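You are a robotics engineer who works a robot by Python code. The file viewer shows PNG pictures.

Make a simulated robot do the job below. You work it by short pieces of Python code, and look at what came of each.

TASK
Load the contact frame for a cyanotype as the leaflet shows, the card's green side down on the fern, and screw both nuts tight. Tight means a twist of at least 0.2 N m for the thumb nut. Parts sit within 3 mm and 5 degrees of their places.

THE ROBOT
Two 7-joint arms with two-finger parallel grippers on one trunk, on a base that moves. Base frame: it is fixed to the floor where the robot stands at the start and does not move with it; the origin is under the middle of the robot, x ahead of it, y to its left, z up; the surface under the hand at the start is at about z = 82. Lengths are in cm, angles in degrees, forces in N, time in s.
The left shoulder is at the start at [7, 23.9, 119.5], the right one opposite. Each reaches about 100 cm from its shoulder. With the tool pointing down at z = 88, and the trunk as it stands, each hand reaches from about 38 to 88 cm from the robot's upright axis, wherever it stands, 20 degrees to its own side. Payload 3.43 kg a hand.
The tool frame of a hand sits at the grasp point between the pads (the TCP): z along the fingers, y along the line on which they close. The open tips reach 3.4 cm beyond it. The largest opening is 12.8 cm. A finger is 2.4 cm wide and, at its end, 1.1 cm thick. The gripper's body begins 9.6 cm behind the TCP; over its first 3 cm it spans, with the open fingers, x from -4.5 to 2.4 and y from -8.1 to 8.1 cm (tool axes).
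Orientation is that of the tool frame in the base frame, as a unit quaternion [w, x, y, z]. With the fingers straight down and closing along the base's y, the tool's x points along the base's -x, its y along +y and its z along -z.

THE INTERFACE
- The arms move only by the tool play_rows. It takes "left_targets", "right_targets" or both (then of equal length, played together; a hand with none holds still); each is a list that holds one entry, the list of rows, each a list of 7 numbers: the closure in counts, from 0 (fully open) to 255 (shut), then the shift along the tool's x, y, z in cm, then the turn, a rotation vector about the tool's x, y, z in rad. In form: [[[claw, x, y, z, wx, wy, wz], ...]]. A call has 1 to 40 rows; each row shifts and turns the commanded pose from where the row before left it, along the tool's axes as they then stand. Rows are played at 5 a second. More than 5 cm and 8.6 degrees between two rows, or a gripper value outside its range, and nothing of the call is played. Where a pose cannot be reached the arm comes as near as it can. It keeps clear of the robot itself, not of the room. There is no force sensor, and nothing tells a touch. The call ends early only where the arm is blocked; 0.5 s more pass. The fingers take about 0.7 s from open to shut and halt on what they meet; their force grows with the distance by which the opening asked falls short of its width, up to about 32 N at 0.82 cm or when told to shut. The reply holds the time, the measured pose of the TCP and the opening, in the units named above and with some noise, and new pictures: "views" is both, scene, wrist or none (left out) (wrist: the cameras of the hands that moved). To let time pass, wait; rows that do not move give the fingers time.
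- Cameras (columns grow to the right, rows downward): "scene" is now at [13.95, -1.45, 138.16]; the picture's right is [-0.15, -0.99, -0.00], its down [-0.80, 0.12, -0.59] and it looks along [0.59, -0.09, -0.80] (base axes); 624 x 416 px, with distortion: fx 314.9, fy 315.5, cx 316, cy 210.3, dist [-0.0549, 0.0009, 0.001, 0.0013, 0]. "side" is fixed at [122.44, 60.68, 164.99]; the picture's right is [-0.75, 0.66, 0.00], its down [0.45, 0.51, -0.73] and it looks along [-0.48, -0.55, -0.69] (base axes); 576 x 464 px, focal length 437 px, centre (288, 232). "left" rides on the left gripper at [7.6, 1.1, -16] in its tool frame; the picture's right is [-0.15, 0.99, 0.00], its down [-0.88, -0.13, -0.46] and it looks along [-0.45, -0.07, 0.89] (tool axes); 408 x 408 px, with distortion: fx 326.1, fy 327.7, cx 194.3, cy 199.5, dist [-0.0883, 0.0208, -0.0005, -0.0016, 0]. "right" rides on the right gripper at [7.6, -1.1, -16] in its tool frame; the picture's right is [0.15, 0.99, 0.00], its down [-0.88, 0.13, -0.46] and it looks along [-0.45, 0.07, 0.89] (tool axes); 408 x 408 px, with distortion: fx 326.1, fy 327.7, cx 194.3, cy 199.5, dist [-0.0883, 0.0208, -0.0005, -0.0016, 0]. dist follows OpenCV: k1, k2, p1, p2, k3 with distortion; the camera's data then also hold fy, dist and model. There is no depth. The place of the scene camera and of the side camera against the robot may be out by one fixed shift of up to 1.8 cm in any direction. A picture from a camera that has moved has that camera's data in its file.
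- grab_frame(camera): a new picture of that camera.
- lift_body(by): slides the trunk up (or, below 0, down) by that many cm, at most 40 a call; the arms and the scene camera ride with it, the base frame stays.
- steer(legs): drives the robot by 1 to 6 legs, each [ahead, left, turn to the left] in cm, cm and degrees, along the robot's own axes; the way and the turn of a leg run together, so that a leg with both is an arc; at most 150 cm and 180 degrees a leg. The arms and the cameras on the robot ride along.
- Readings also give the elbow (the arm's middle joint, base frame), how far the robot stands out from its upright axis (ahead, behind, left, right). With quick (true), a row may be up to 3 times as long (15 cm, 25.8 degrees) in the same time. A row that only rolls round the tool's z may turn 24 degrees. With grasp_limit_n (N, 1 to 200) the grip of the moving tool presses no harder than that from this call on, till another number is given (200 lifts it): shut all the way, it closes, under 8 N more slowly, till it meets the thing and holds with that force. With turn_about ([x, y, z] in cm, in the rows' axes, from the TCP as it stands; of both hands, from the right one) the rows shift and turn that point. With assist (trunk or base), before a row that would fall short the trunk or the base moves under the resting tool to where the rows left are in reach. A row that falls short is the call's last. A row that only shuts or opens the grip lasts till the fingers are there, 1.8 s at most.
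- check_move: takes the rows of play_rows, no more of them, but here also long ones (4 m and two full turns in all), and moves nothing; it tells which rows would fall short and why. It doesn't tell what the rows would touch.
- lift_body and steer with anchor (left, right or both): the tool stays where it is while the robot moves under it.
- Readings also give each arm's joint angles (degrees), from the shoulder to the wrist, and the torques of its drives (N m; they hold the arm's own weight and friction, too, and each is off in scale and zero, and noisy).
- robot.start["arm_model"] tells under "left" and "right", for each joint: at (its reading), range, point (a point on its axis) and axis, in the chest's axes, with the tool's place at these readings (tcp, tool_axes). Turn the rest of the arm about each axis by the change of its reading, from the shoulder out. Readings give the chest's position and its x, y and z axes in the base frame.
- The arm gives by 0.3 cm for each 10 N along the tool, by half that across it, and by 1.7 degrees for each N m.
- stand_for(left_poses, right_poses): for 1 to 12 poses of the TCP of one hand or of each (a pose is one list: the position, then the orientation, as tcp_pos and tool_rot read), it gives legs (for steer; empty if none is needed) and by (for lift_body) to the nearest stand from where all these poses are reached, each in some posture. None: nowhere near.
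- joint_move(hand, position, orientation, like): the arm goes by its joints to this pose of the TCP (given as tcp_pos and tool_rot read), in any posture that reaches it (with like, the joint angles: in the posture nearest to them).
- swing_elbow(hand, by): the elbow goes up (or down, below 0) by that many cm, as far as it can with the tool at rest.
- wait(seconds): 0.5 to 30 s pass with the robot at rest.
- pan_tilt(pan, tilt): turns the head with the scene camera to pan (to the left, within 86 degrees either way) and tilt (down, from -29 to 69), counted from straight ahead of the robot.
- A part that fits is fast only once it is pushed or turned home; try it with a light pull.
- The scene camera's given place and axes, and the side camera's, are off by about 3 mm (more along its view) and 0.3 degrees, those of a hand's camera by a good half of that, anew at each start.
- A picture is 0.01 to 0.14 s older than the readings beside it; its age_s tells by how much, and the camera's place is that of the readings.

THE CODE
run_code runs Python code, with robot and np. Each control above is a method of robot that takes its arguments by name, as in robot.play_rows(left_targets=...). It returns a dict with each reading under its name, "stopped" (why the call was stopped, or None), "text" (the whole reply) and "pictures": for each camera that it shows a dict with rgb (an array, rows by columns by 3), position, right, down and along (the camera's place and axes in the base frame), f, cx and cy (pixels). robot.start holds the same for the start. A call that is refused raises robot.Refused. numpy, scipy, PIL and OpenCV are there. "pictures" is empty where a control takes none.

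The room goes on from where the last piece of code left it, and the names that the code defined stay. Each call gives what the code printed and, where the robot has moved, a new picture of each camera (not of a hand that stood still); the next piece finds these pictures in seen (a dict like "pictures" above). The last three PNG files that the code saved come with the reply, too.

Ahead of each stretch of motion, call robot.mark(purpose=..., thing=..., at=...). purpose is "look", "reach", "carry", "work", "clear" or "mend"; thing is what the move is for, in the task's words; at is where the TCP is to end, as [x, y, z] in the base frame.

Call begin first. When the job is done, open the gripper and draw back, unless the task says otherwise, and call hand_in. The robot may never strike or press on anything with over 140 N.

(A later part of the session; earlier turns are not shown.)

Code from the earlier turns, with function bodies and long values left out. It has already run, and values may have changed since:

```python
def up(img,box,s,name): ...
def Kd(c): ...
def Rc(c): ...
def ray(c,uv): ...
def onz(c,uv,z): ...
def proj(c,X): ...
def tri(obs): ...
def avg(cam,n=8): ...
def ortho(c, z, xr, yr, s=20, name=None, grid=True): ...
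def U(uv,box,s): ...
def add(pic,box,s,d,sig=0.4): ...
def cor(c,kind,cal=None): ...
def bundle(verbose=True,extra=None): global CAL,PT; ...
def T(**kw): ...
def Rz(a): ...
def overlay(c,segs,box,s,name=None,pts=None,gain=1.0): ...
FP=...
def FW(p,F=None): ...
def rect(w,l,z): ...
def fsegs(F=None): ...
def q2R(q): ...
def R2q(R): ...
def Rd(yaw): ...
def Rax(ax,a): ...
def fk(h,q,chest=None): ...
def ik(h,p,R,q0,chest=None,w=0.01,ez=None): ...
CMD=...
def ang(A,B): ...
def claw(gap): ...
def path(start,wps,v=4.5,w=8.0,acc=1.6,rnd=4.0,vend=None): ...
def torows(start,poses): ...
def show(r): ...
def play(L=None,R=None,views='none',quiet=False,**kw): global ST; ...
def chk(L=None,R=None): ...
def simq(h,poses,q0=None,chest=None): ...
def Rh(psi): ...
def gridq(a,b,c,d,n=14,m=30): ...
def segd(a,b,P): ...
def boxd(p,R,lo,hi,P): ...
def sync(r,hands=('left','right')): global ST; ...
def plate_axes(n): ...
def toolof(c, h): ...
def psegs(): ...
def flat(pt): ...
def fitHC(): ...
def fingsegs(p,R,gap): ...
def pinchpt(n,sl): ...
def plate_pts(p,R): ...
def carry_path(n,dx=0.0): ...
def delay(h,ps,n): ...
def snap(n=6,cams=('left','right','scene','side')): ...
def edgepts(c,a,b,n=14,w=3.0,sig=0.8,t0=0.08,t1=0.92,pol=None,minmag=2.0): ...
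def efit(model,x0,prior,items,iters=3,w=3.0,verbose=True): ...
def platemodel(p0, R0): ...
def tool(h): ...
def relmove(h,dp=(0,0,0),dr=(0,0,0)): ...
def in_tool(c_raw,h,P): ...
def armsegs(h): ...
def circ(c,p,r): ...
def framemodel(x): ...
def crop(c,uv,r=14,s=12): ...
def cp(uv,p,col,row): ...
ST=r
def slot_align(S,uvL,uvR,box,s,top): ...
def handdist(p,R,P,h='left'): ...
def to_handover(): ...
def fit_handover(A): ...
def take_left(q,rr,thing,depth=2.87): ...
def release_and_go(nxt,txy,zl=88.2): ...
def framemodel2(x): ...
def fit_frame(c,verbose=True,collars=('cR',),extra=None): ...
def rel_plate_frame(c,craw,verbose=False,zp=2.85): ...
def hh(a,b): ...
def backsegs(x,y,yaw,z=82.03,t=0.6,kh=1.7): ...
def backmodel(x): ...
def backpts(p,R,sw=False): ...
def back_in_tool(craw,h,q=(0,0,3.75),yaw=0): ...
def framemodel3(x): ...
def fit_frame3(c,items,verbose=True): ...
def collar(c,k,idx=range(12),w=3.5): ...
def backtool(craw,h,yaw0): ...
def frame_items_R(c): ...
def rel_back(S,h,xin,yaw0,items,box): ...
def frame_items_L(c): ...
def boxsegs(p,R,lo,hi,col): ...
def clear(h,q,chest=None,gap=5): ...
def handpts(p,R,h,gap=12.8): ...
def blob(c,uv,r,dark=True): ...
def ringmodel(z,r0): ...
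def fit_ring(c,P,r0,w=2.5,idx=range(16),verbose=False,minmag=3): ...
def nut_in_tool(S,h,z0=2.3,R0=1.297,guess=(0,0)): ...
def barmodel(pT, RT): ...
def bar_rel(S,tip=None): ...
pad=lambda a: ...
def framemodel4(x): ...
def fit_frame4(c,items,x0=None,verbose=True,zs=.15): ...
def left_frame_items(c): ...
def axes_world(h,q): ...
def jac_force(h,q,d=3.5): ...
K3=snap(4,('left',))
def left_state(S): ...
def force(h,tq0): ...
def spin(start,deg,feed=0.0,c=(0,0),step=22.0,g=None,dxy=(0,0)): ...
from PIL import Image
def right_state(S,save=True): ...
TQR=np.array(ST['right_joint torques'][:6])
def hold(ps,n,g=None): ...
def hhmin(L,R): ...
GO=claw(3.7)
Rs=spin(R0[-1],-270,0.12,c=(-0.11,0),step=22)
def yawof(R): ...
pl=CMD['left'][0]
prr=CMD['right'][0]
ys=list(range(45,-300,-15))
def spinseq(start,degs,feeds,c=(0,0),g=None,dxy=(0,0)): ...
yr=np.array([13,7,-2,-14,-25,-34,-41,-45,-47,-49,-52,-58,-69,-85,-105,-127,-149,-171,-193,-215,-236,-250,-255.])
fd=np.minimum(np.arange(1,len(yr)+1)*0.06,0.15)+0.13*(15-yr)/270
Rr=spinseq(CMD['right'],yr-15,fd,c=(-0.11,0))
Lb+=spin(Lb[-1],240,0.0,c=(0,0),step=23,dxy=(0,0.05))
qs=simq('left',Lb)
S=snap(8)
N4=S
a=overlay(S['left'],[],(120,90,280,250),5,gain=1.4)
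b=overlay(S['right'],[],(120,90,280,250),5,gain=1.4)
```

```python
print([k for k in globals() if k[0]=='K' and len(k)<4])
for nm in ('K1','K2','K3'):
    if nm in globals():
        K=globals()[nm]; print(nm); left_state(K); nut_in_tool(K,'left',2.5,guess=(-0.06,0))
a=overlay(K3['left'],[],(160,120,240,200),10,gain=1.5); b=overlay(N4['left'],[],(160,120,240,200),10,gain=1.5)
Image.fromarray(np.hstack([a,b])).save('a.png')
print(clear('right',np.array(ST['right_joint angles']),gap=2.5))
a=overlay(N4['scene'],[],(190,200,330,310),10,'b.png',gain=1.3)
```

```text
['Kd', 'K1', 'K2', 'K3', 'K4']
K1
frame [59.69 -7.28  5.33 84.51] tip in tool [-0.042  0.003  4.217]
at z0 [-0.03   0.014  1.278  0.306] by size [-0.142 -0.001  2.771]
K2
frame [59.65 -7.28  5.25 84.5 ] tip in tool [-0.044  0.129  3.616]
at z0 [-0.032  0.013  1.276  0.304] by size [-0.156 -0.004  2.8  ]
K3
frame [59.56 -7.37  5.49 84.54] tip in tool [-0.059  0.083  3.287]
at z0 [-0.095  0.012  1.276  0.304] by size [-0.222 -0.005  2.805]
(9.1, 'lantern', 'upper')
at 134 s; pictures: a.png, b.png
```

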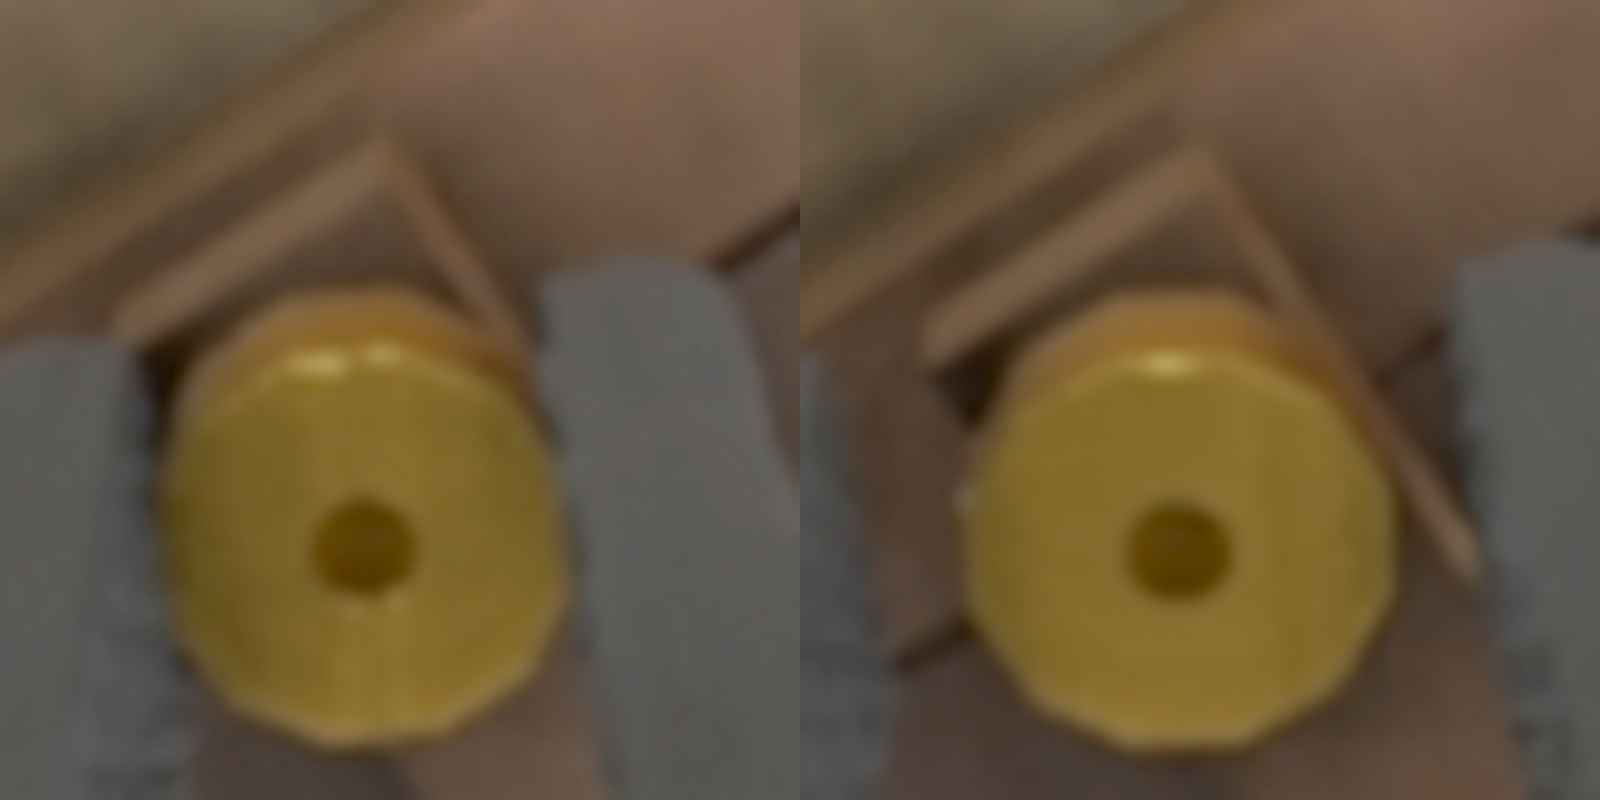

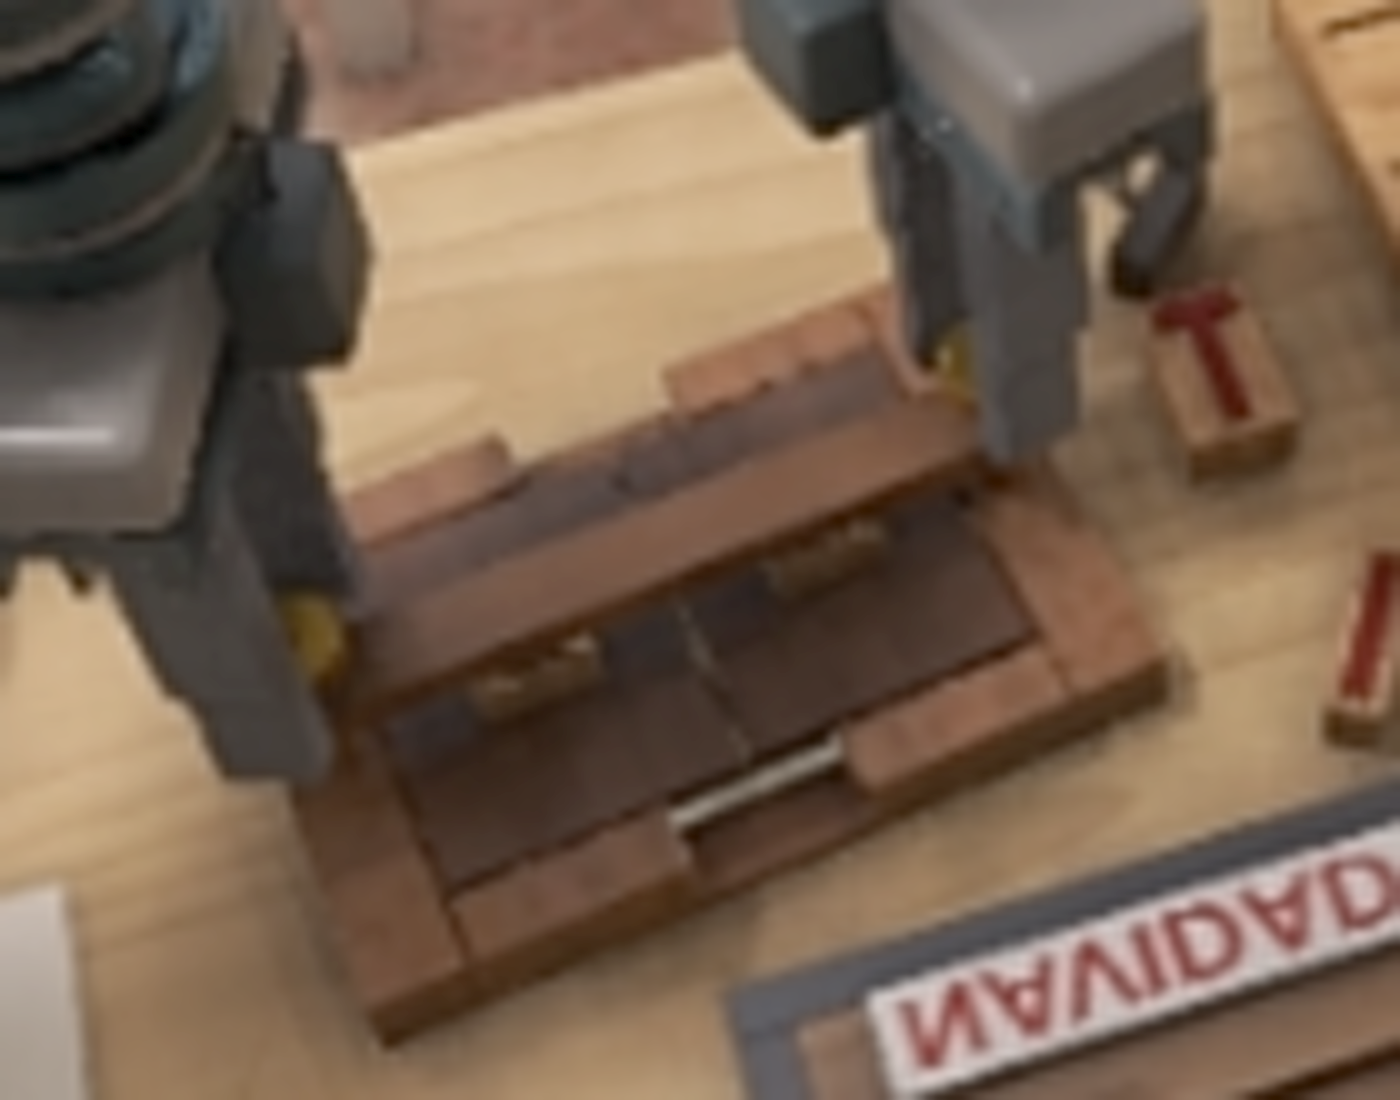

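```python
for y in (10,-5,-20,-30):
    q,e=ik('left',CMD['left'][0]-[0,0,.7],Rd(y),np.array([92.3, 12.1, -119.7, 92.4, -89.2, 60.5, -90.2]),None); print(y,clear('left',q,gap=3.7))
Rb=hold(CMD['right'],2,GO); d=CMD['right'][1]@np.array([-0.13,0,0])
Rb+=spin(Rb[-1],270,0.0,step=23,dxy=d[:2])
print(hhmin([tuple(CMD['left'])],Rb).min(),len(Rb))
robot.mark(purpose='work',thing='screw the thumb nuts down',at=[60.3,-16.0,91.3])
r=play(R=Rb)
S=snap(8); N5=S
def report(S):
    print('L'); left_state(S); ql,xl=nut_in_tool(S,'left',2.4,guess=(-0.06,0.05))
    print('R'); right_state(S,False); qr,xr=nut_in_tool(S,'right',2.4,guess=(-0.05,0))
    a=overlay(S['left'],[],(150,115,250,215),8,gain=1.4); b=overlay(S['right'],[],(150,115,250,215),8,gain=1.4)
    Image.fromarray(np.hstack([a,b])).save('a.png'); return ql,xl,qr,xr
o=report(S)
```

```text
10 (2.3, 'leaflet', 'body')
-5 (3.6, 'leaflet', 'body')
-20 (2.2, 'leaflet', 'cam')
-30 (0.8, 'leaflet', 'cam')
2.6 15
left [58.7   1.74 91.41] err [ 0.05  0.1  -0.04] [ 0.13 -0.19 -0.04] gap 3.75 q [93.9, 11.1, -122.1, 92.5, -87.4, 58.5, 149.6] elb [49.54, 29.5, 132.82] tq [25.42, 1.82, 7.52, -1.58, -0.09, 0.15, 0.18]
right [ 60.62 -15.97  91.08] err [-0.21  0.11 -0.34] [-0.16  0.33  0.29] gap 3.73 q [78.3, 32.7, -98.2, 96.7, -101.9, 77.0, -129.2] elb [43.85, -44.57, 123.38] tq [26.22, -0.41, 10.33, -0.76, 0.2, -0.32, -0.37]
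t 138.5 stopped None chest [0.63, -0.04, 131.54]
L
frame [59.69 -7.24  5.49 84.49] tip in tool [-0.095  0.154  3.014]
at z0 [-0.183  0.082  1.304  0.311] by size [-0.138  0.087  2.295]
R
NR:10/-0.03/0.20 NL:2/-0.04/0.15 FR:6/+0.01/0.21 FL:6/-0.04/0.09 R:6/-0.26/0.43 nNL:5/-0.00/0.05 nNR:5/-0.01/0.10 nFL:1/+0.39/0.00
[59.38 -7.05  5.6  84.38  7.03 10.35  0.82  2.23]
tip [ 60.26 -15.93  88.23] tip in tool [ 0.068 -0.067  2.91 ] tcp [ 60.32 -15.83  91.14]
at z0 [-0.058 -0.091  1.304  0.31 ] by size [-0.016 -0.097  2.299]
at 139 s; pictures: scene, right, side, a.png
```

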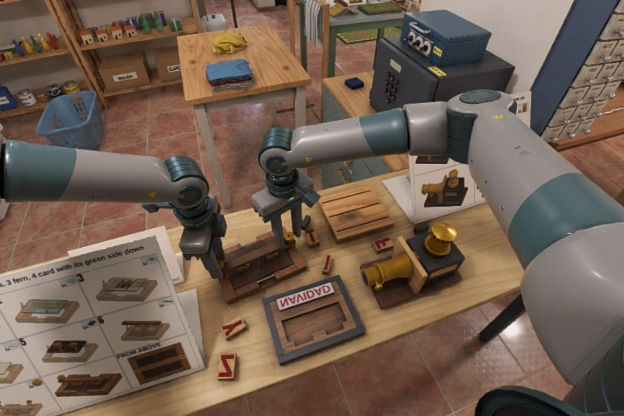

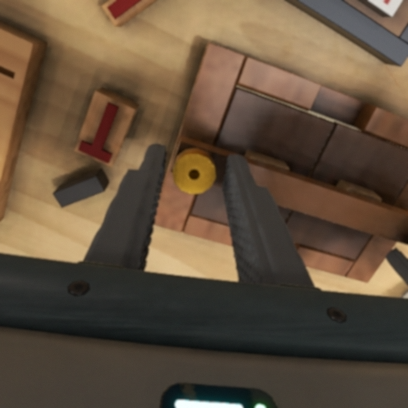

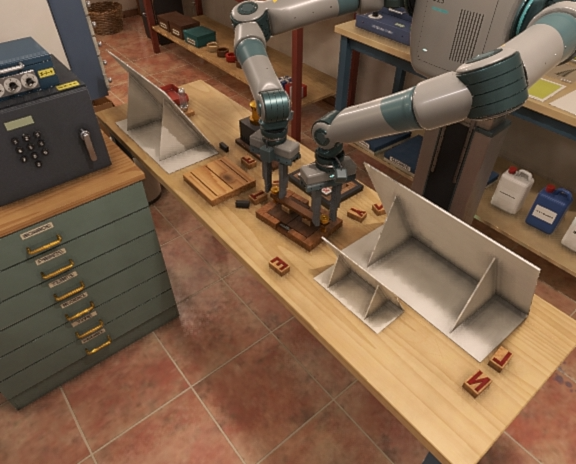

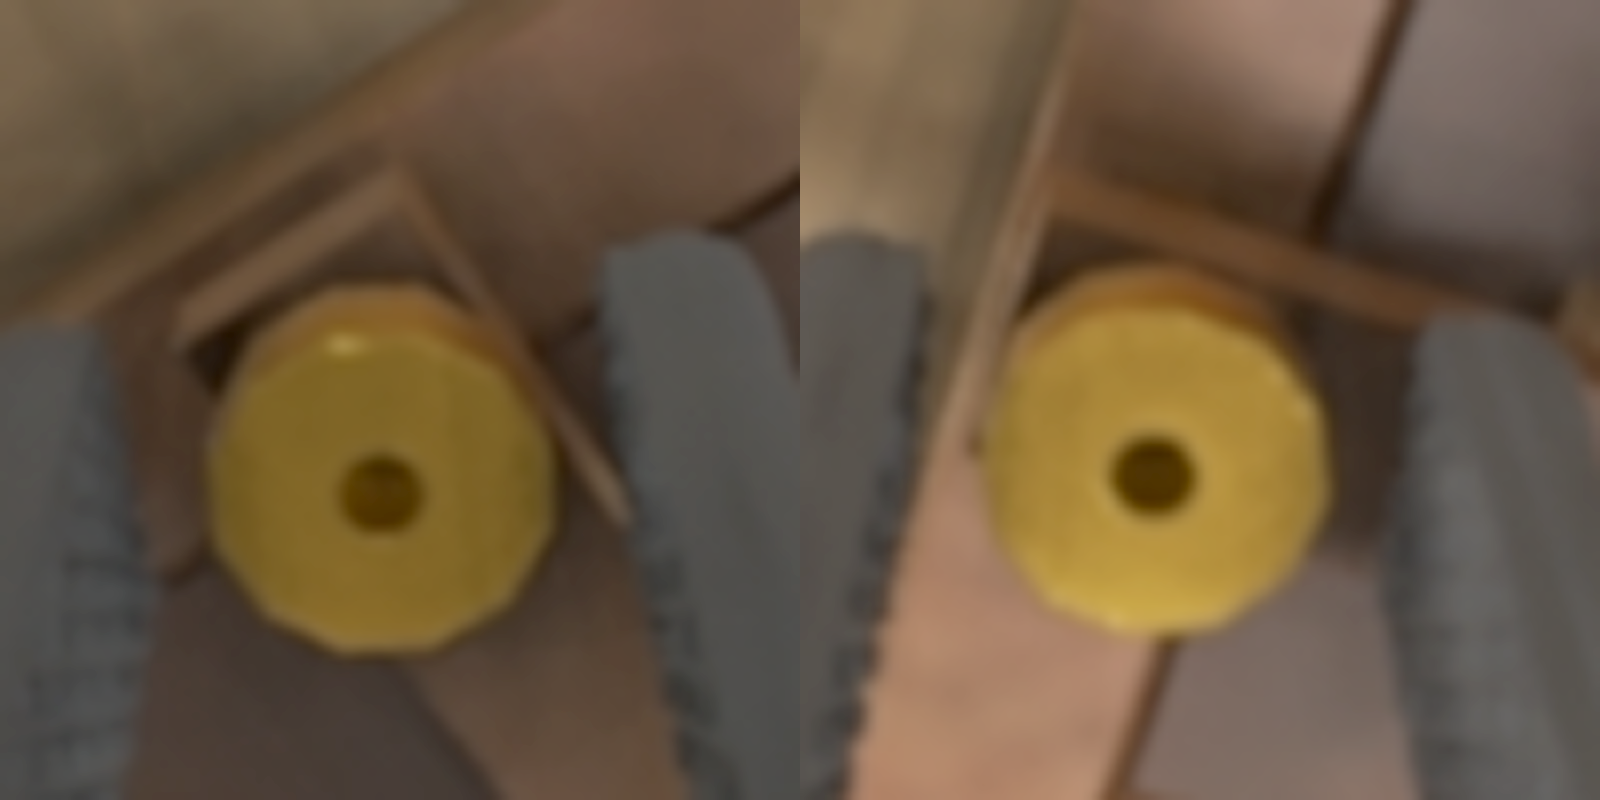

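```python
def grip(dl=(0,0,0),dr=(0,0,0),yl=0,yr=0,hands='LR',**kw):
    a={}
    for k,h,d,y in(('L','left',dl,yl),('R','right',dr,yr)):
        if k in hands:
            p,R=relmove(h,d,(0,0,-y)); a[k]=[(p,R,CMD[h][2]),(p,R,255),(p,R,255)]
    return play(**a,**kw)
def cycle(fl,fr,upl,upr,cl=(0,0),cr=(0,0)):
    Rr=spin(CMD['right'],-270,fr,c=cr,step=23)
    Ll=hold(CMD['left'],7); Ll+=spin(Ll[-1],-240,fl,c=cl,step=23); Ll+=hold(Ll[-1],2,GO); Ll+=spin(Ll[-1],240,-upl,c=cl,step=23)
    Rr+=hold(Rr[-1],24-len(Rr)); Rr+=hold(Rr[-1],2,GO); Rr+=spin(Rr[-1],270,-upr,c=cr,step=23)
    return Ll,Rr
Ll,Rr=cycle(.14,.15,.06,.06); print(len(Ll),len(Rr),hhmin(Ll,Rr)[::2],hhmin(Ll,Rr).min())
if hhmin(Ll,Rr).min()>2:
    robot.mark(purpose='work',thing='screw the thumb nuts down',at=[60.3,-16.0,91.1])
    r=grip((-0.11,0.09,0),(0.0,-0.09,0))
    Ll,Rr=cycle(.14,.15,.06,.06)
    r=play(L=Ll,R=Rr)
    S=snap(8); N6=S; o=report(S)
```

```text
33 39 [6.1 5.9 6.6 4.2 2.8 3.6 4.2 6.  4.2 4.1 5.2 5.7 3.8 3.  3.5 5.5 6.2 6.2 6.4 6.4 6.4 6.2 6.2 5.5 3.5 3.  4.2 5.  3.7 4.1 3.9 3.9 3.6 2.8 4.2 6.6 5.9 6.1 6.1] 2.5
left [58.53  1.57 91.36] err [-0.16  0.06 -0.09] [ 0.04 -0.25 -0.04] gap 2.5 q [94.8, 10.7, -123.0, 92.7, -86.7, 57.7, 149.7] elb [49.7, 29.14, 133.0] tq [25.33, -0.35, 8.07, -3.42, -0.08, -0.07, 0.08]
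right [ 60.63 -15.95  91.25] err [-0.23  0.22 -0.17] [-0.01  0.11  0.29] gap 2.43 q [78.5, 32.9, -98.1, 96.9, -101.8, 77.1, -129.2] elb [43.84, -44.34, 123.29] tq [26.58, -0.55, 10.22, -1.12, 0.04, -0.07, -0.34]
t 139.9 stopped None chest [0.64, -0.16, 131.2]
left [58.72  1.55 91.45] err [0.03 0.04 0.08] [ 0.13 -0.19  0.05] gap 3.78 q [92.7, 10.8, -122.1, 91.6, -88.3, 58.4, 149.7] elb [49.66, 29.16, 132.81] tq [24.78, 0.62, 7.95, -2.13, -0.09, -0.01, -0.07]
right [ 60.38 -16.03  90.93] err [-0.48  0.14 -0.4 ] [0.   0.   0.06] gap 3.76 q [77.3, 32.7, -98.5, 96.3, -102.9, 76.0, -129.3] elb [43.65, -44.5, 123.79] tq [27.1, -0.72, 9.9, -0.63, 0.19, -0.26, -0.39]
t 149.0 stopped None chest [0.54, -0.01, 132.58]
L
frame [59.84 -7.39  5.46 84.51] tip in tool [0.033 0.117 2.999]
at z0 [-0.042  0.052  1.298  0.309] by size [-0.035  0.053  2.384]
R
NR:9/-0.11/0.20 NL:2/-0.29/0.10 FR:6/+0.11/0.13 FL:6/+0.04/0.07 R:6/-0.16/0.54 nNL:5/-0.00/0.07 nNR:5/-0.02/0.07 nFL:1/+0.70/0.00
[59.45 -7.09  5.63 84.38  7.03 10.33  0.82  2.23]
tip [ 60.33 -15.97  88.23] tip in tool [-0.082 -0.004  2.782] tcp [ 60.25 -15.99  91.01]
at z0 [-0.223 -0.009  1.305  0.308] by size [-0.177 -0.016  2.291]
at 149 s; pictures: scene, side, a.png
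```

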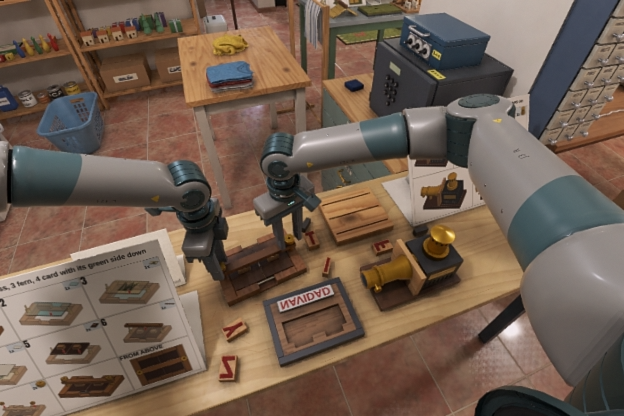

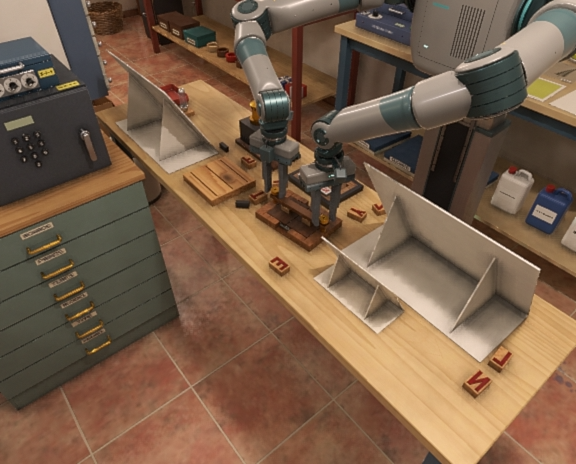

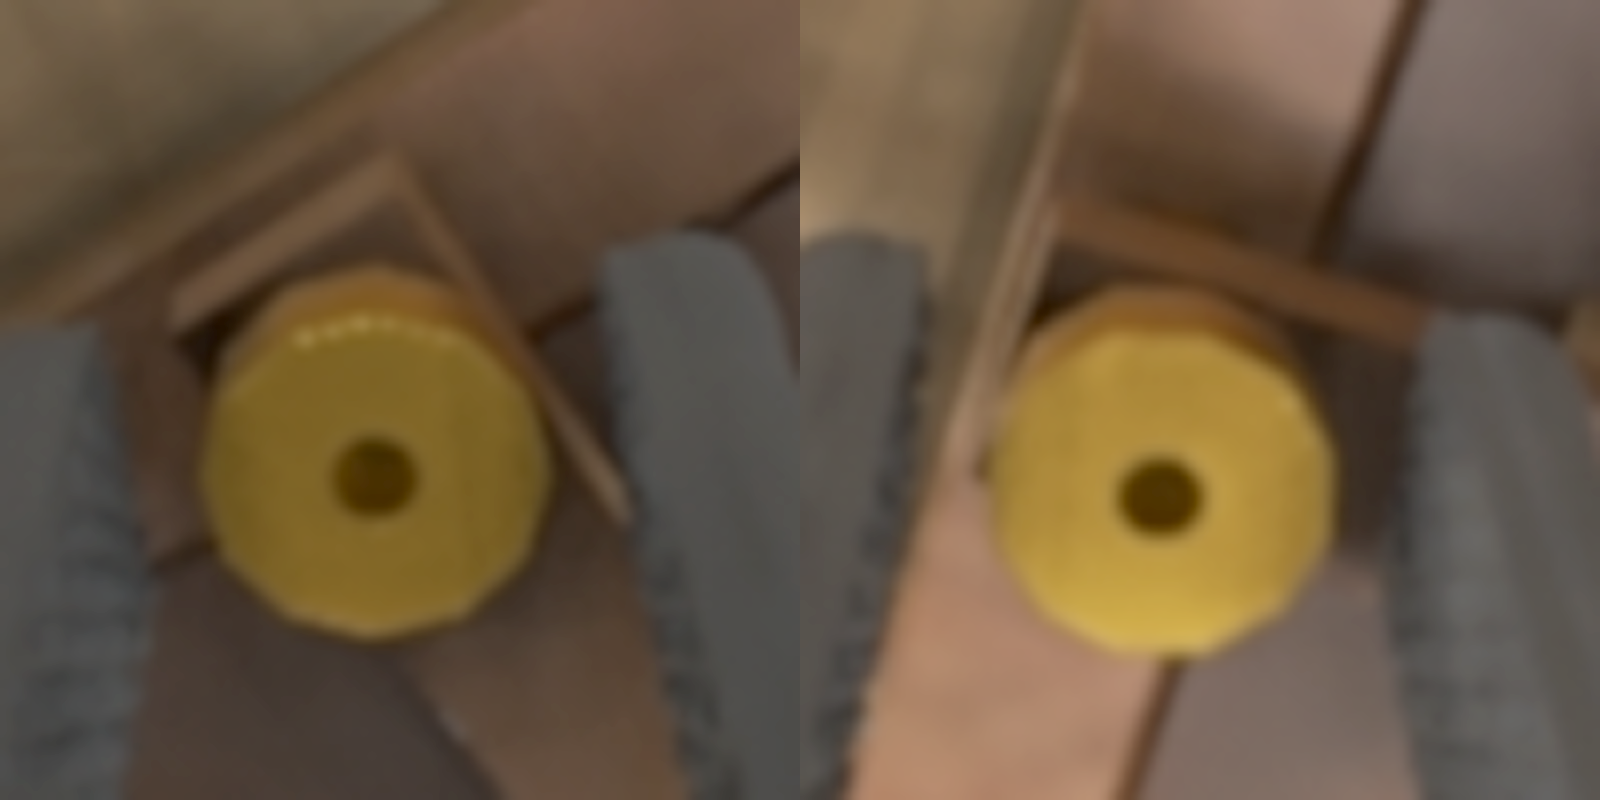

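```python
def corr(o,k=0.7,zt=2.38):
    ql,xl,qr,xr=o
    f=lambda q,bx:np.array([k*(q[0]-bx),k*q[1],0.6*(q[2]-zt)])
    return f(ql,-0.04),f(qr,-0.04)
robot.mark(purpose='work',thing='screw the thumb nuts down',at=[60.3,-16.0,90.8])
for i in range(2):
    dl,dr=corr(o); print('corr',dl.round(2),dr.round(2))
    if max(abs(dl).max(),abs(dr).max())>0.25: break
    r=grip(dl,dr,quiet=True); print('gaps',r['left_finger_gap'],r['right_finger_gap'])
    Ll,Rr=cycle(.11,.125,.01,.01)
    r=play(L=Ll,R=Rr)
    if r['stopped']: break
    S=snap(8); o=report(S)
```

```text
corr [0.   0.04 0.  ] [-0.1  -0.01 -0.05]
gaps 2.5 2.37
left [58.7   1.56 91.36] err [-0.03  0.06  0.09] [ 0.13 -0.19  0.05] gap 3.68 q [93.0, 10.6, -122.5, 91.6, -88.0, 57.9, 149.7] elb [49.39, 29.37, 132.87] tq [24.84, 0.49, 7.16, -2.32, 0.02, 0.13, 0.14]
right [ 60.64 -16.07  91.02] err [-0.31  0.09 -0.25] [0.11 0.01 0.06] gap 3.75 q [76.9, 32.9, -97.8, 96.2, -103.1, 76.4, -129.5] elb [43.91, -44.45, 123.81] tq [27.3, -1.12, 10.33, -0.49, 0.24, -0.16, -0.31]
t 159.3 stopped None chest [0.69, -0.04, 132.42]
L
frame [59.91 -7.27  6.03 84.54] tip in tool [-0.012  0.127  2.933]
at z0 [-0.091  0.078  1.299  0.31 ] by size [-0.077  0.079  2.368]
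R
NR:7/+0.09/0.45 FR:6/-0.10/0.06 FL:6/+0.02/0.09 R:6/+0.12/0.57 nNL:5/+0.09/0.11 nNR:5/-0.12/0.44 nFL:1/+0.18/0.00
[59.37 -7.37  6.15 84.78  7.05 10.2   0.82  2.21]
tip [ 60.33 -16.24  88.63] tip in tool [ 0.072 -0.139  2.462] tcp [ 60.36 -16.08  91.09]
at z0 [-0.318 -0.012  1.287  0.306] by size [-0.379 -0.002  2.542]
corr [-0.03  0.06 -0.01] [-0.24 -0.    0.1 ]
gaps 2.5 2.35
left [58.78  1.64 91.13] err [ 0.01  0.18 -0.04] [-0.19 -0.13  0.05] gap 3.73 q [92.4, 10.7, -122.2, 91.0, -88.2, 58.1, 149.2] elb [49.64, 29.16, 132.47] tq [25.02, 0.66, 6.44, -2.33, 0.03, -0.12, 0.2]
right [ 60.96 -16.02  90.91] err [-0.22  0.08 -0.15] [-0.24  0.08  0.17] gap 3.75 q [77.1, 32.2, -98.3, 95.2, -102.9, 76.2, -129.8] elb [44.06, -44.04, 123.68] tq [26.31, -0.69, 9.69, -0.61, 0.08, -0.31, -0.36]
t 169.3 stopped None chest [0.63, -0.03, 132.45]
L
frame [59.59 -7.39  6.19 84.52] tip in tool [-0.204 -0.448  2.855]
at z0 [-0.073 -0.092  1.308  0.308] by size [-0.011 -0.083  2.253]
R
NR:8/+0.01/0.29 NL:1/-2.22/0.00 FR:6/-0.03/0.06 FL:7/+0.03/0.11 R:6/+0.22/0.51 nNL:5/+0.07/0.06 nNR:5/-0.04/0.22 nFL:2/+0.01/0.10
[59.52 -7.27  6.52 84.66  7.05 10.18  0.82  2.2 ]
tip [ 60.53 -16.14  88.51] tip in tool [ 0.248 -0.221  2.342] tcp [ 60.72 -15.85  90.85]
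at z0 [-0.134 -0.102  1.307  0.308] by size [-0.074 -0.111  2.255]
at 169 s; pictures: scene, right, side, a.png
```

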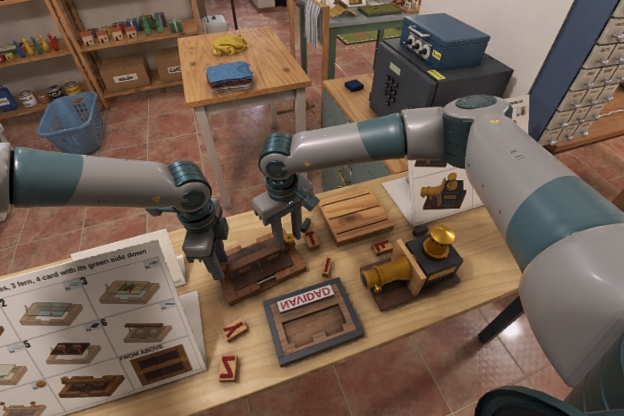

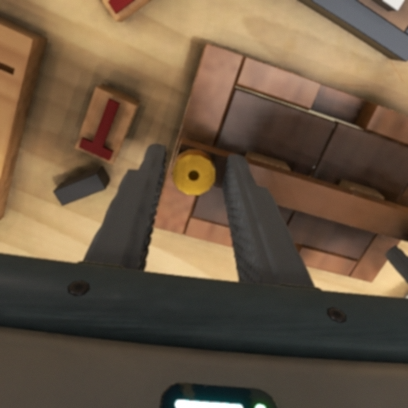

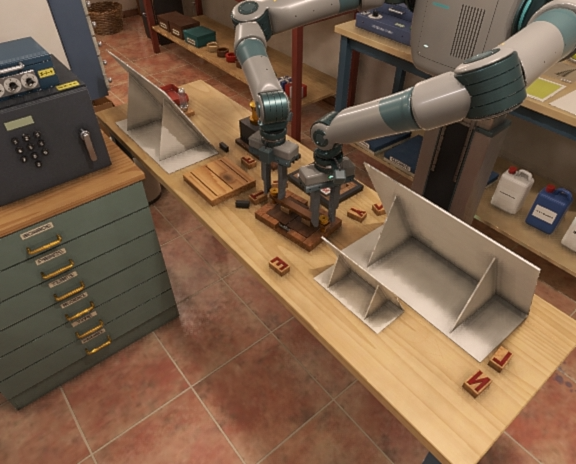

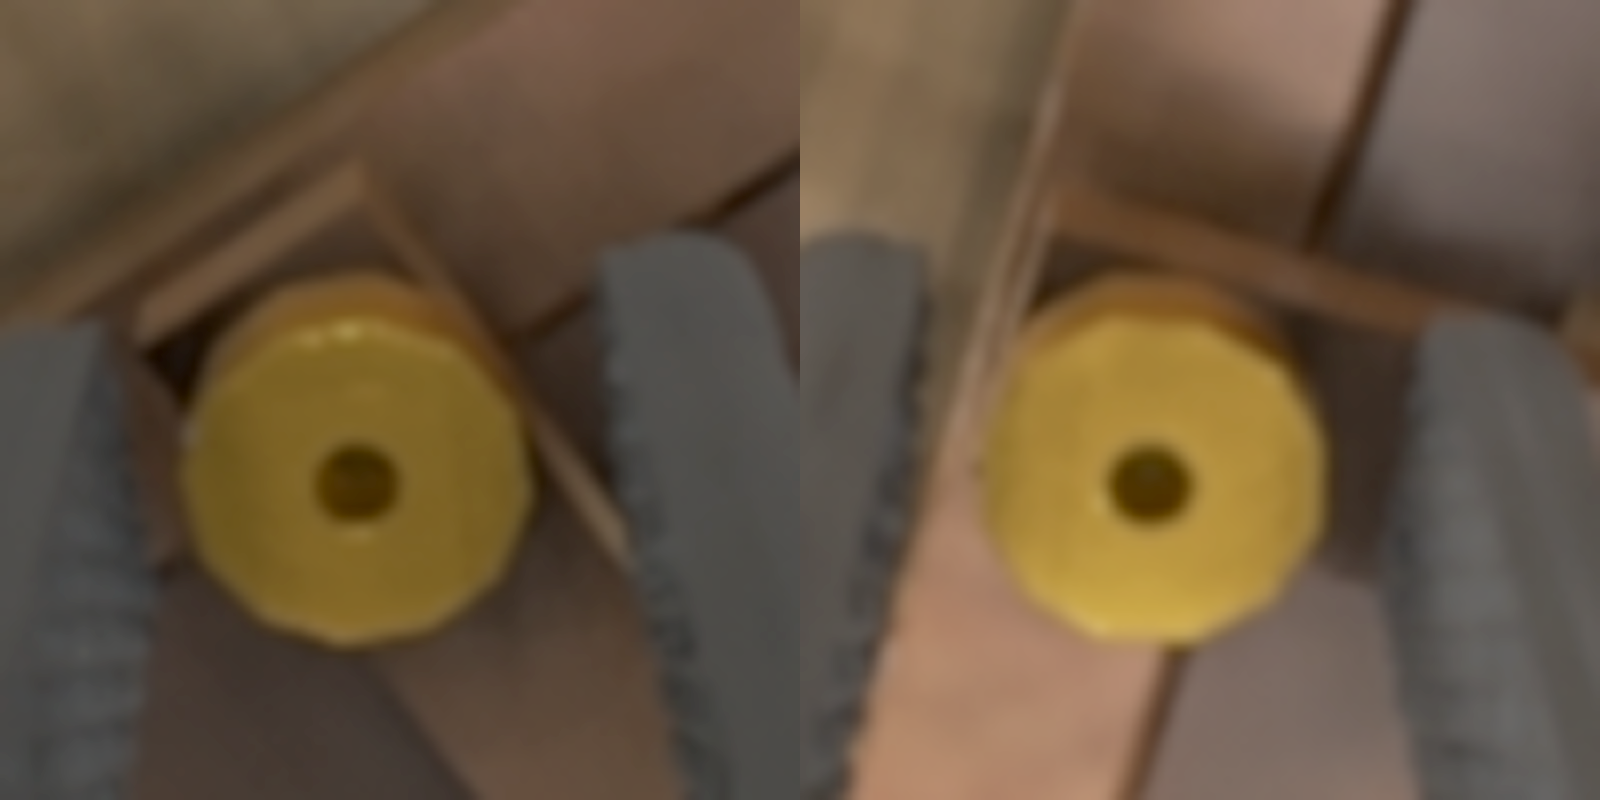

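```python
XF={'left':[59.85,-7.3,6.2,84.5],'right':[59.65,-7.0,6.2,84.4]}
def ritems(c,w): return [(c,'NR',dict(w=w,n=10)),(c,'NL',dict(w=w,n=10)),(c,'FR',dict(t0=.05,t1=.4,w=w,n=6)),(c,'FL',dict(t0=.1,t1=.9,w=w,n=8)),(c,'R',dict(t0=.03,t1=.35,w=w,n=6)),(c,'nNL',dict(n=5,t0=.2,t1=.85,w=w)),(c,'nNR',dict(n=5,t0=.2,t1=.85,w=w)),(c,'nFL',dict(n=5,t0=.2,t1=.85,w=w))]
def fstate(S,h,x0=None,show=False):
    c=S[h]; best=None; x0=np.array(x0 if x0 is not None else XF[h],float)
    x=x0
    for k in range(3):
        it=left_frame_items(c) if h=='left' else ritems(c,3)
        x=fit_frame4(c,it,x[:4],verbose=(k==2 and show))
    F=dict(FP,x=x[0],y=x[1],yaw=x[2]); pT,RT=toolof(S[h+'_raw'],h); tip=FW((0,8.92 if h=='left' else -8.92,x[3]+3.86),F)
    t=(tip-pT)@RT
    if show: print(h,x[:4].round(2),'tip in tool',t.round(3))
    return x,t
N8=S
for nm,SS,xl,xr in(('N5',N5,[59.69,-7.24,5.5,84.5],[59.38,-7.05,5.6,84.4]),('N6',N6,[59.84,-7.39,5.5,84.5],[59.45,-7.09,5.6,84.4]),('N8',N8,[60.0,-7.2,6.2,84.5],[59.75,-6.95,6.2,84.4])):
    print(nm)
    x1,t1=fstate(SS,'left',xl,True); nut_in_tool(SS,'left',2.4); x2,t2=fstate(SS,'right',xr,True); nut_in_tool(SS,'right',2.4)
overlay(N8['left'],list(framemodel4(x1).values()),(90,50,380,300),4,'a.png',gain=1.5)
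overlay(N8['right'],list(framemodel4(x2).values()),(140,30,408,300),4,'b.png',gain=1.5)
```

```text
N5
FL:11/+0.08/0.26 FR:8/-0.02/0.14 NL:3/-0.09/0.05 Lb:8/-0.01/0.13 nFL:4/+0.02/0.08 nFR:5/+0.06/0.10
left [59.69 -7.24  5.49 84.48] tip in tool [-0.095  0.153  3.028]
at z0 [-0.183  0.082  1.306  0.31 ] by size [-0.13   0.088  2.274]
NR:10/-0.01/0.19 NL:2/-0.03/0.15 FR:6/-0.05/0.34 FL:6/-0.04/0.09 R:6/-0.26/0.42 nNL:5/-0.00/0.05 nNR:5/-0.01/0.10 nFL:1/+0.39/0.00
right [59.39 -7.05  5.6  84.37] tip in tool [ 0.066 -0.064  2.905]
at z0 [-0.059 -0.091  1.303  0.311] by size [-0.023 -0.096  2.312]
N6
FL:10/+0.15/0.40 FR:8/+0.01/0.10 NL:3/-0.10/0.12 Lb:8/-0.03/0.05 nFL:5/-0.00/0.21 nFR:5/-0.00/0.04
left [59.84 -7.39  5.47 84.5 ] tip in tool [0.031 0.118 3.011]
at z0 [-0.041  0.053  1.298  0.31 ] by size [-0.035  0.054  2.384]
NR:9/-0.10/0.20 NL:2/-0.32/0.10 FR:6/+0.09/0.28 FL:6/+0.08/0.08 R:6/-0.16/0.54 nNL:5/-0.01/0.08 nNR:5/-0.01/0.08 nFL:1/+0.63/0.00
right [59.45 -7.09  5.63 84.37] tip in tool [-0.084 -0.001  2.777]
at z0 [-0.223 -0.01   1.305  0.308] by size [-0.176 -0.017  2.288]
N8
FL:12/+0.01/0.48 FR:8/+0.10/0.07 NL:3/-0.13/0.12 Lb:8/-0.04/0.09 nFL:5/+0.01/0.07 nFR:5/-0.01/0.08
left [60.1  -7.29  6.34 84.61] tip in tool [ 0.057 -0.018  2.772]
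at z0 [-0.073 -0.092  1.307  0.308] by size [-0.014 -0.084  2.259]
NR:10/-0.03/0.22 NL:2/-0.13/0.30 FR:6/+0.02/0.17 FL:7/-0.07/0.10 R:6/-0.05/0.43 nNL:5/-0.01/0.04 nNR:5/-0.01/0.16 nFL:2/+0.22/0.25
right [59.73 -7.09  6.53 84.33] tip in tool [-0.008 -0.097  2.66 ]
at z0 [-0.135 -0.102  1.307  0.308] by size [-0.079 -0.11   2.265]
at 169 s; pictures: a.png, b.png
```

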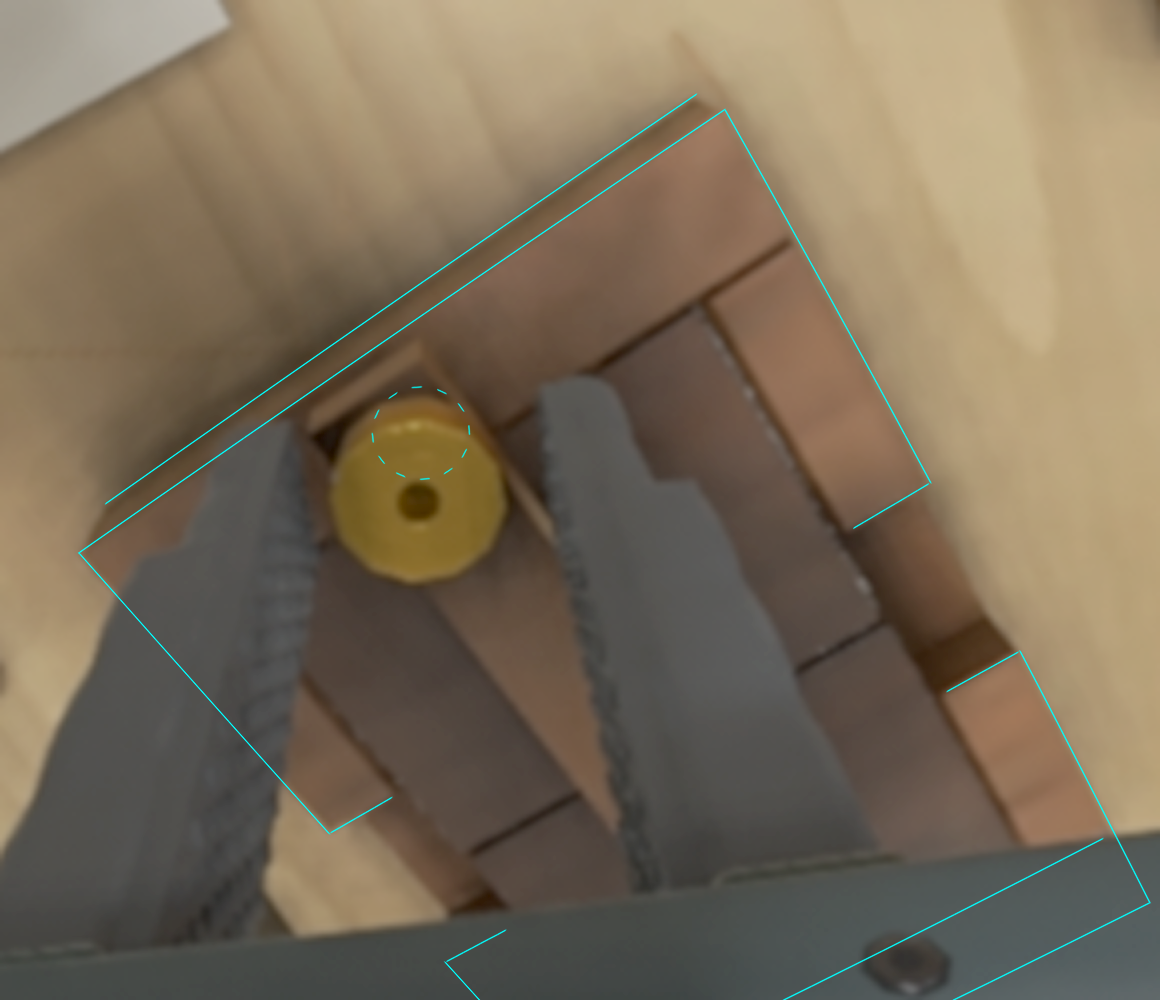

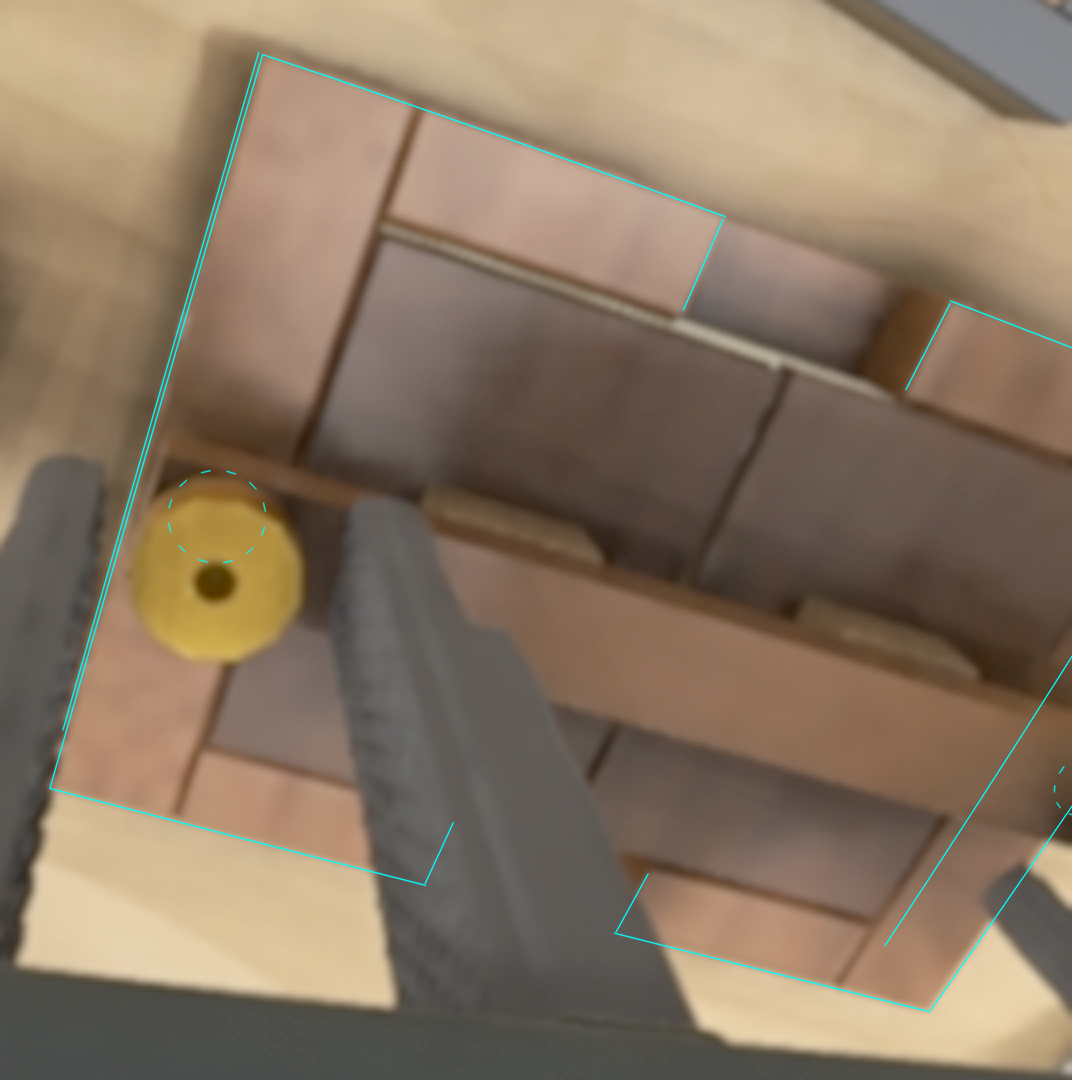

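```python
XF={'left':x1[:4].copy(),'right':x2[:4].copy()}
LOG=[]
def measure(n=8):
    global S
    S=snap(n); out={}
    for h in('left','right'):
        x,t=fstate(S,h); XF[h]=x[:4].copy()
        import io,contextlib
        with contextlib.redirect_stdout(io.StringIO()): q,xx=nut_in_tool(S,h,2.35,guess=(-0.08,0))
        zp=2.35-(t[0]-xx[0])/0.412
        print(h,'frame',x[:4].round(2),'tip',t.round(2),'nut',q.round(2),'depth size/parallax %.2f %.2f'%(t[2]-q[2],t[2]-zp)); out[h]=(q,xx,t)
    LOG.append((S,out))
    a=overlay(S['left'],[],(150,115,250,215),8,gain=1.4); b=overlay(S['right'],[],(150,115,250,215),8,gain=1.4)
    Image.fromarray(np.hstack([a,b])).save('a.png'); return out
def centre(out,h,k=0.6,zt=2.36):
    q=out[h][0]; return np.array([k*(q[0]+0.04),k*q[1],0.6*(q[2]-zt)])
def strokeA(dl,dr,fl=.08,fr=.08,al=270,ar=270):
    p,R=relmove('left',dl); Ll=[(p,R,CMD['left'][2])]+[(p,R,255)]*3
    p,R=relmove('right',dr); Rr=[(p,R,CMD['right'][2])]+[(p,R,255)]*3
    Rr+=spin(Rr[-1],-ar,fr,step=23,dxy=(-0.06,0)); Ll+=hold(Ll[-1],7); Ll+=spin(Ll[-1],-al,fl,step=23)
    return Ll,Rr
def backB(al=270,ar=270):
    Ll=hold(CMD['left'],2,GO); Ll+=spin(Ll[-1],al,0,step=23)
    Rr=hold(CMD['right'],7); Rr+=hold(Rr[-1],2,GO); Rr+=spin(Rr[-1],ar,0,step=23,dxy=(0.06,0))
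    return Ll,Rr
def j7(r): return 'j7 L %.2f R %.2f gaps %.2f %.2f'%(r['left_joint torques'][6],r['right_joint torques'][6],r['left_finger_gap'],r['right_finger_gap'])
out={'left':(np.array([-0.014,-0.084,2.26]),),'right':(np.array([-0.079,-0.11,2.265]),)}
Ll,Rr=strokeA(centre(out,'left'),centre(out,'right')); hA=hhmin(Ll,Rr).min()
qs=simq('left',Ll); cl=min(clear('left',q,gap=3.7) for q,e,J in qs)
sv=dict(CMD); CMD['left']=list(Ll[-1]); CMD['right']=list(Rr[-1]); hB=hhmin(*backB()).min(); CMD.update(sv)
print(hA,hB,cl)
if min(hA,hB)>2 and cl[0]>1.8:
    robot.mark(purpose='work',thing='screw the thumb nuts down',at=[60.7,-16.0,90.7])
    for i in range(3):
        dl,dr=centre(out,'left'),centre(out,'right')
        if max(abs(dl).max(),abs(dr).max())>0.25: print('big corr',dl,dr); break
        Ll,Rr=strokeA(dl,dr); r=play(L=Ll,R=Rr,quiet=True); print(j7(r),'elb',r['left_elbow'],r['right_elbow'])
        if r['stopped'] or abs(r['left_joint torques'][6])>0.33 or abs(r['right_joint torques'][6]+0.33)>0.3: show(r); break
        Ll,Rr=backB(); r=play(L=Ll,R=Rr,quiet=True)
        if r['stopped']: break
        out=measure()
    show(r)
```

```text
2.5 2.5 (2.1, 'leaflet', 'body')
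j7 L 0.06 R -0.31 gaps 2.48 2.32 elb [49.65, 29.74, 131.47] [40.65, -43.62, 114.38]
left frame [60.02 -7.19  4.55 84.61] tip [0.22 0.29 2.77] nut [1.04 0.03 0.19] depth size/parallax 2.58 0.54
right frame [59.64 -6.8   8.58 83.63] tip [-0.33  0.26  3.38] nut [-0.14 -0.04  3.07] depth size/parallax 0.32 -0.13
big corr [ 0.64876416  0.01952563 -1.30256249] [-0.060547   -0.0233211   0.42349903]
left [58.89  1.77 91.15] err [ 0.16  0.28 -0.  ] [-0.15 -0.38  0.05] gap 3.7 q [91.8, 11.1, -121.7, 91.3, -89.3, 58.4, 149.7] elb [49.49, 29.42, 132.58] tq [24.64, 0.43, 6.48, -1.79, 0.07, 0.01, -0.02]
right [ 61.   -16.    90.79] err [-0.22  0.15 -0.24] [-0.2  -0.26  0.17] gap 3.93 q [76.7, 32.2, -98.3, 95.2, -103.5, 75.9, -129.5] elb [43.94, -43.97, 123.46] tq [25.39, -1.35, 8.49, 0.34, 0.87, 0.26, -0.39]
t 180.8 stopped None chest [0.61, -0.04, 132.87]
at 181 s; pictures: scene, side, a.png
```

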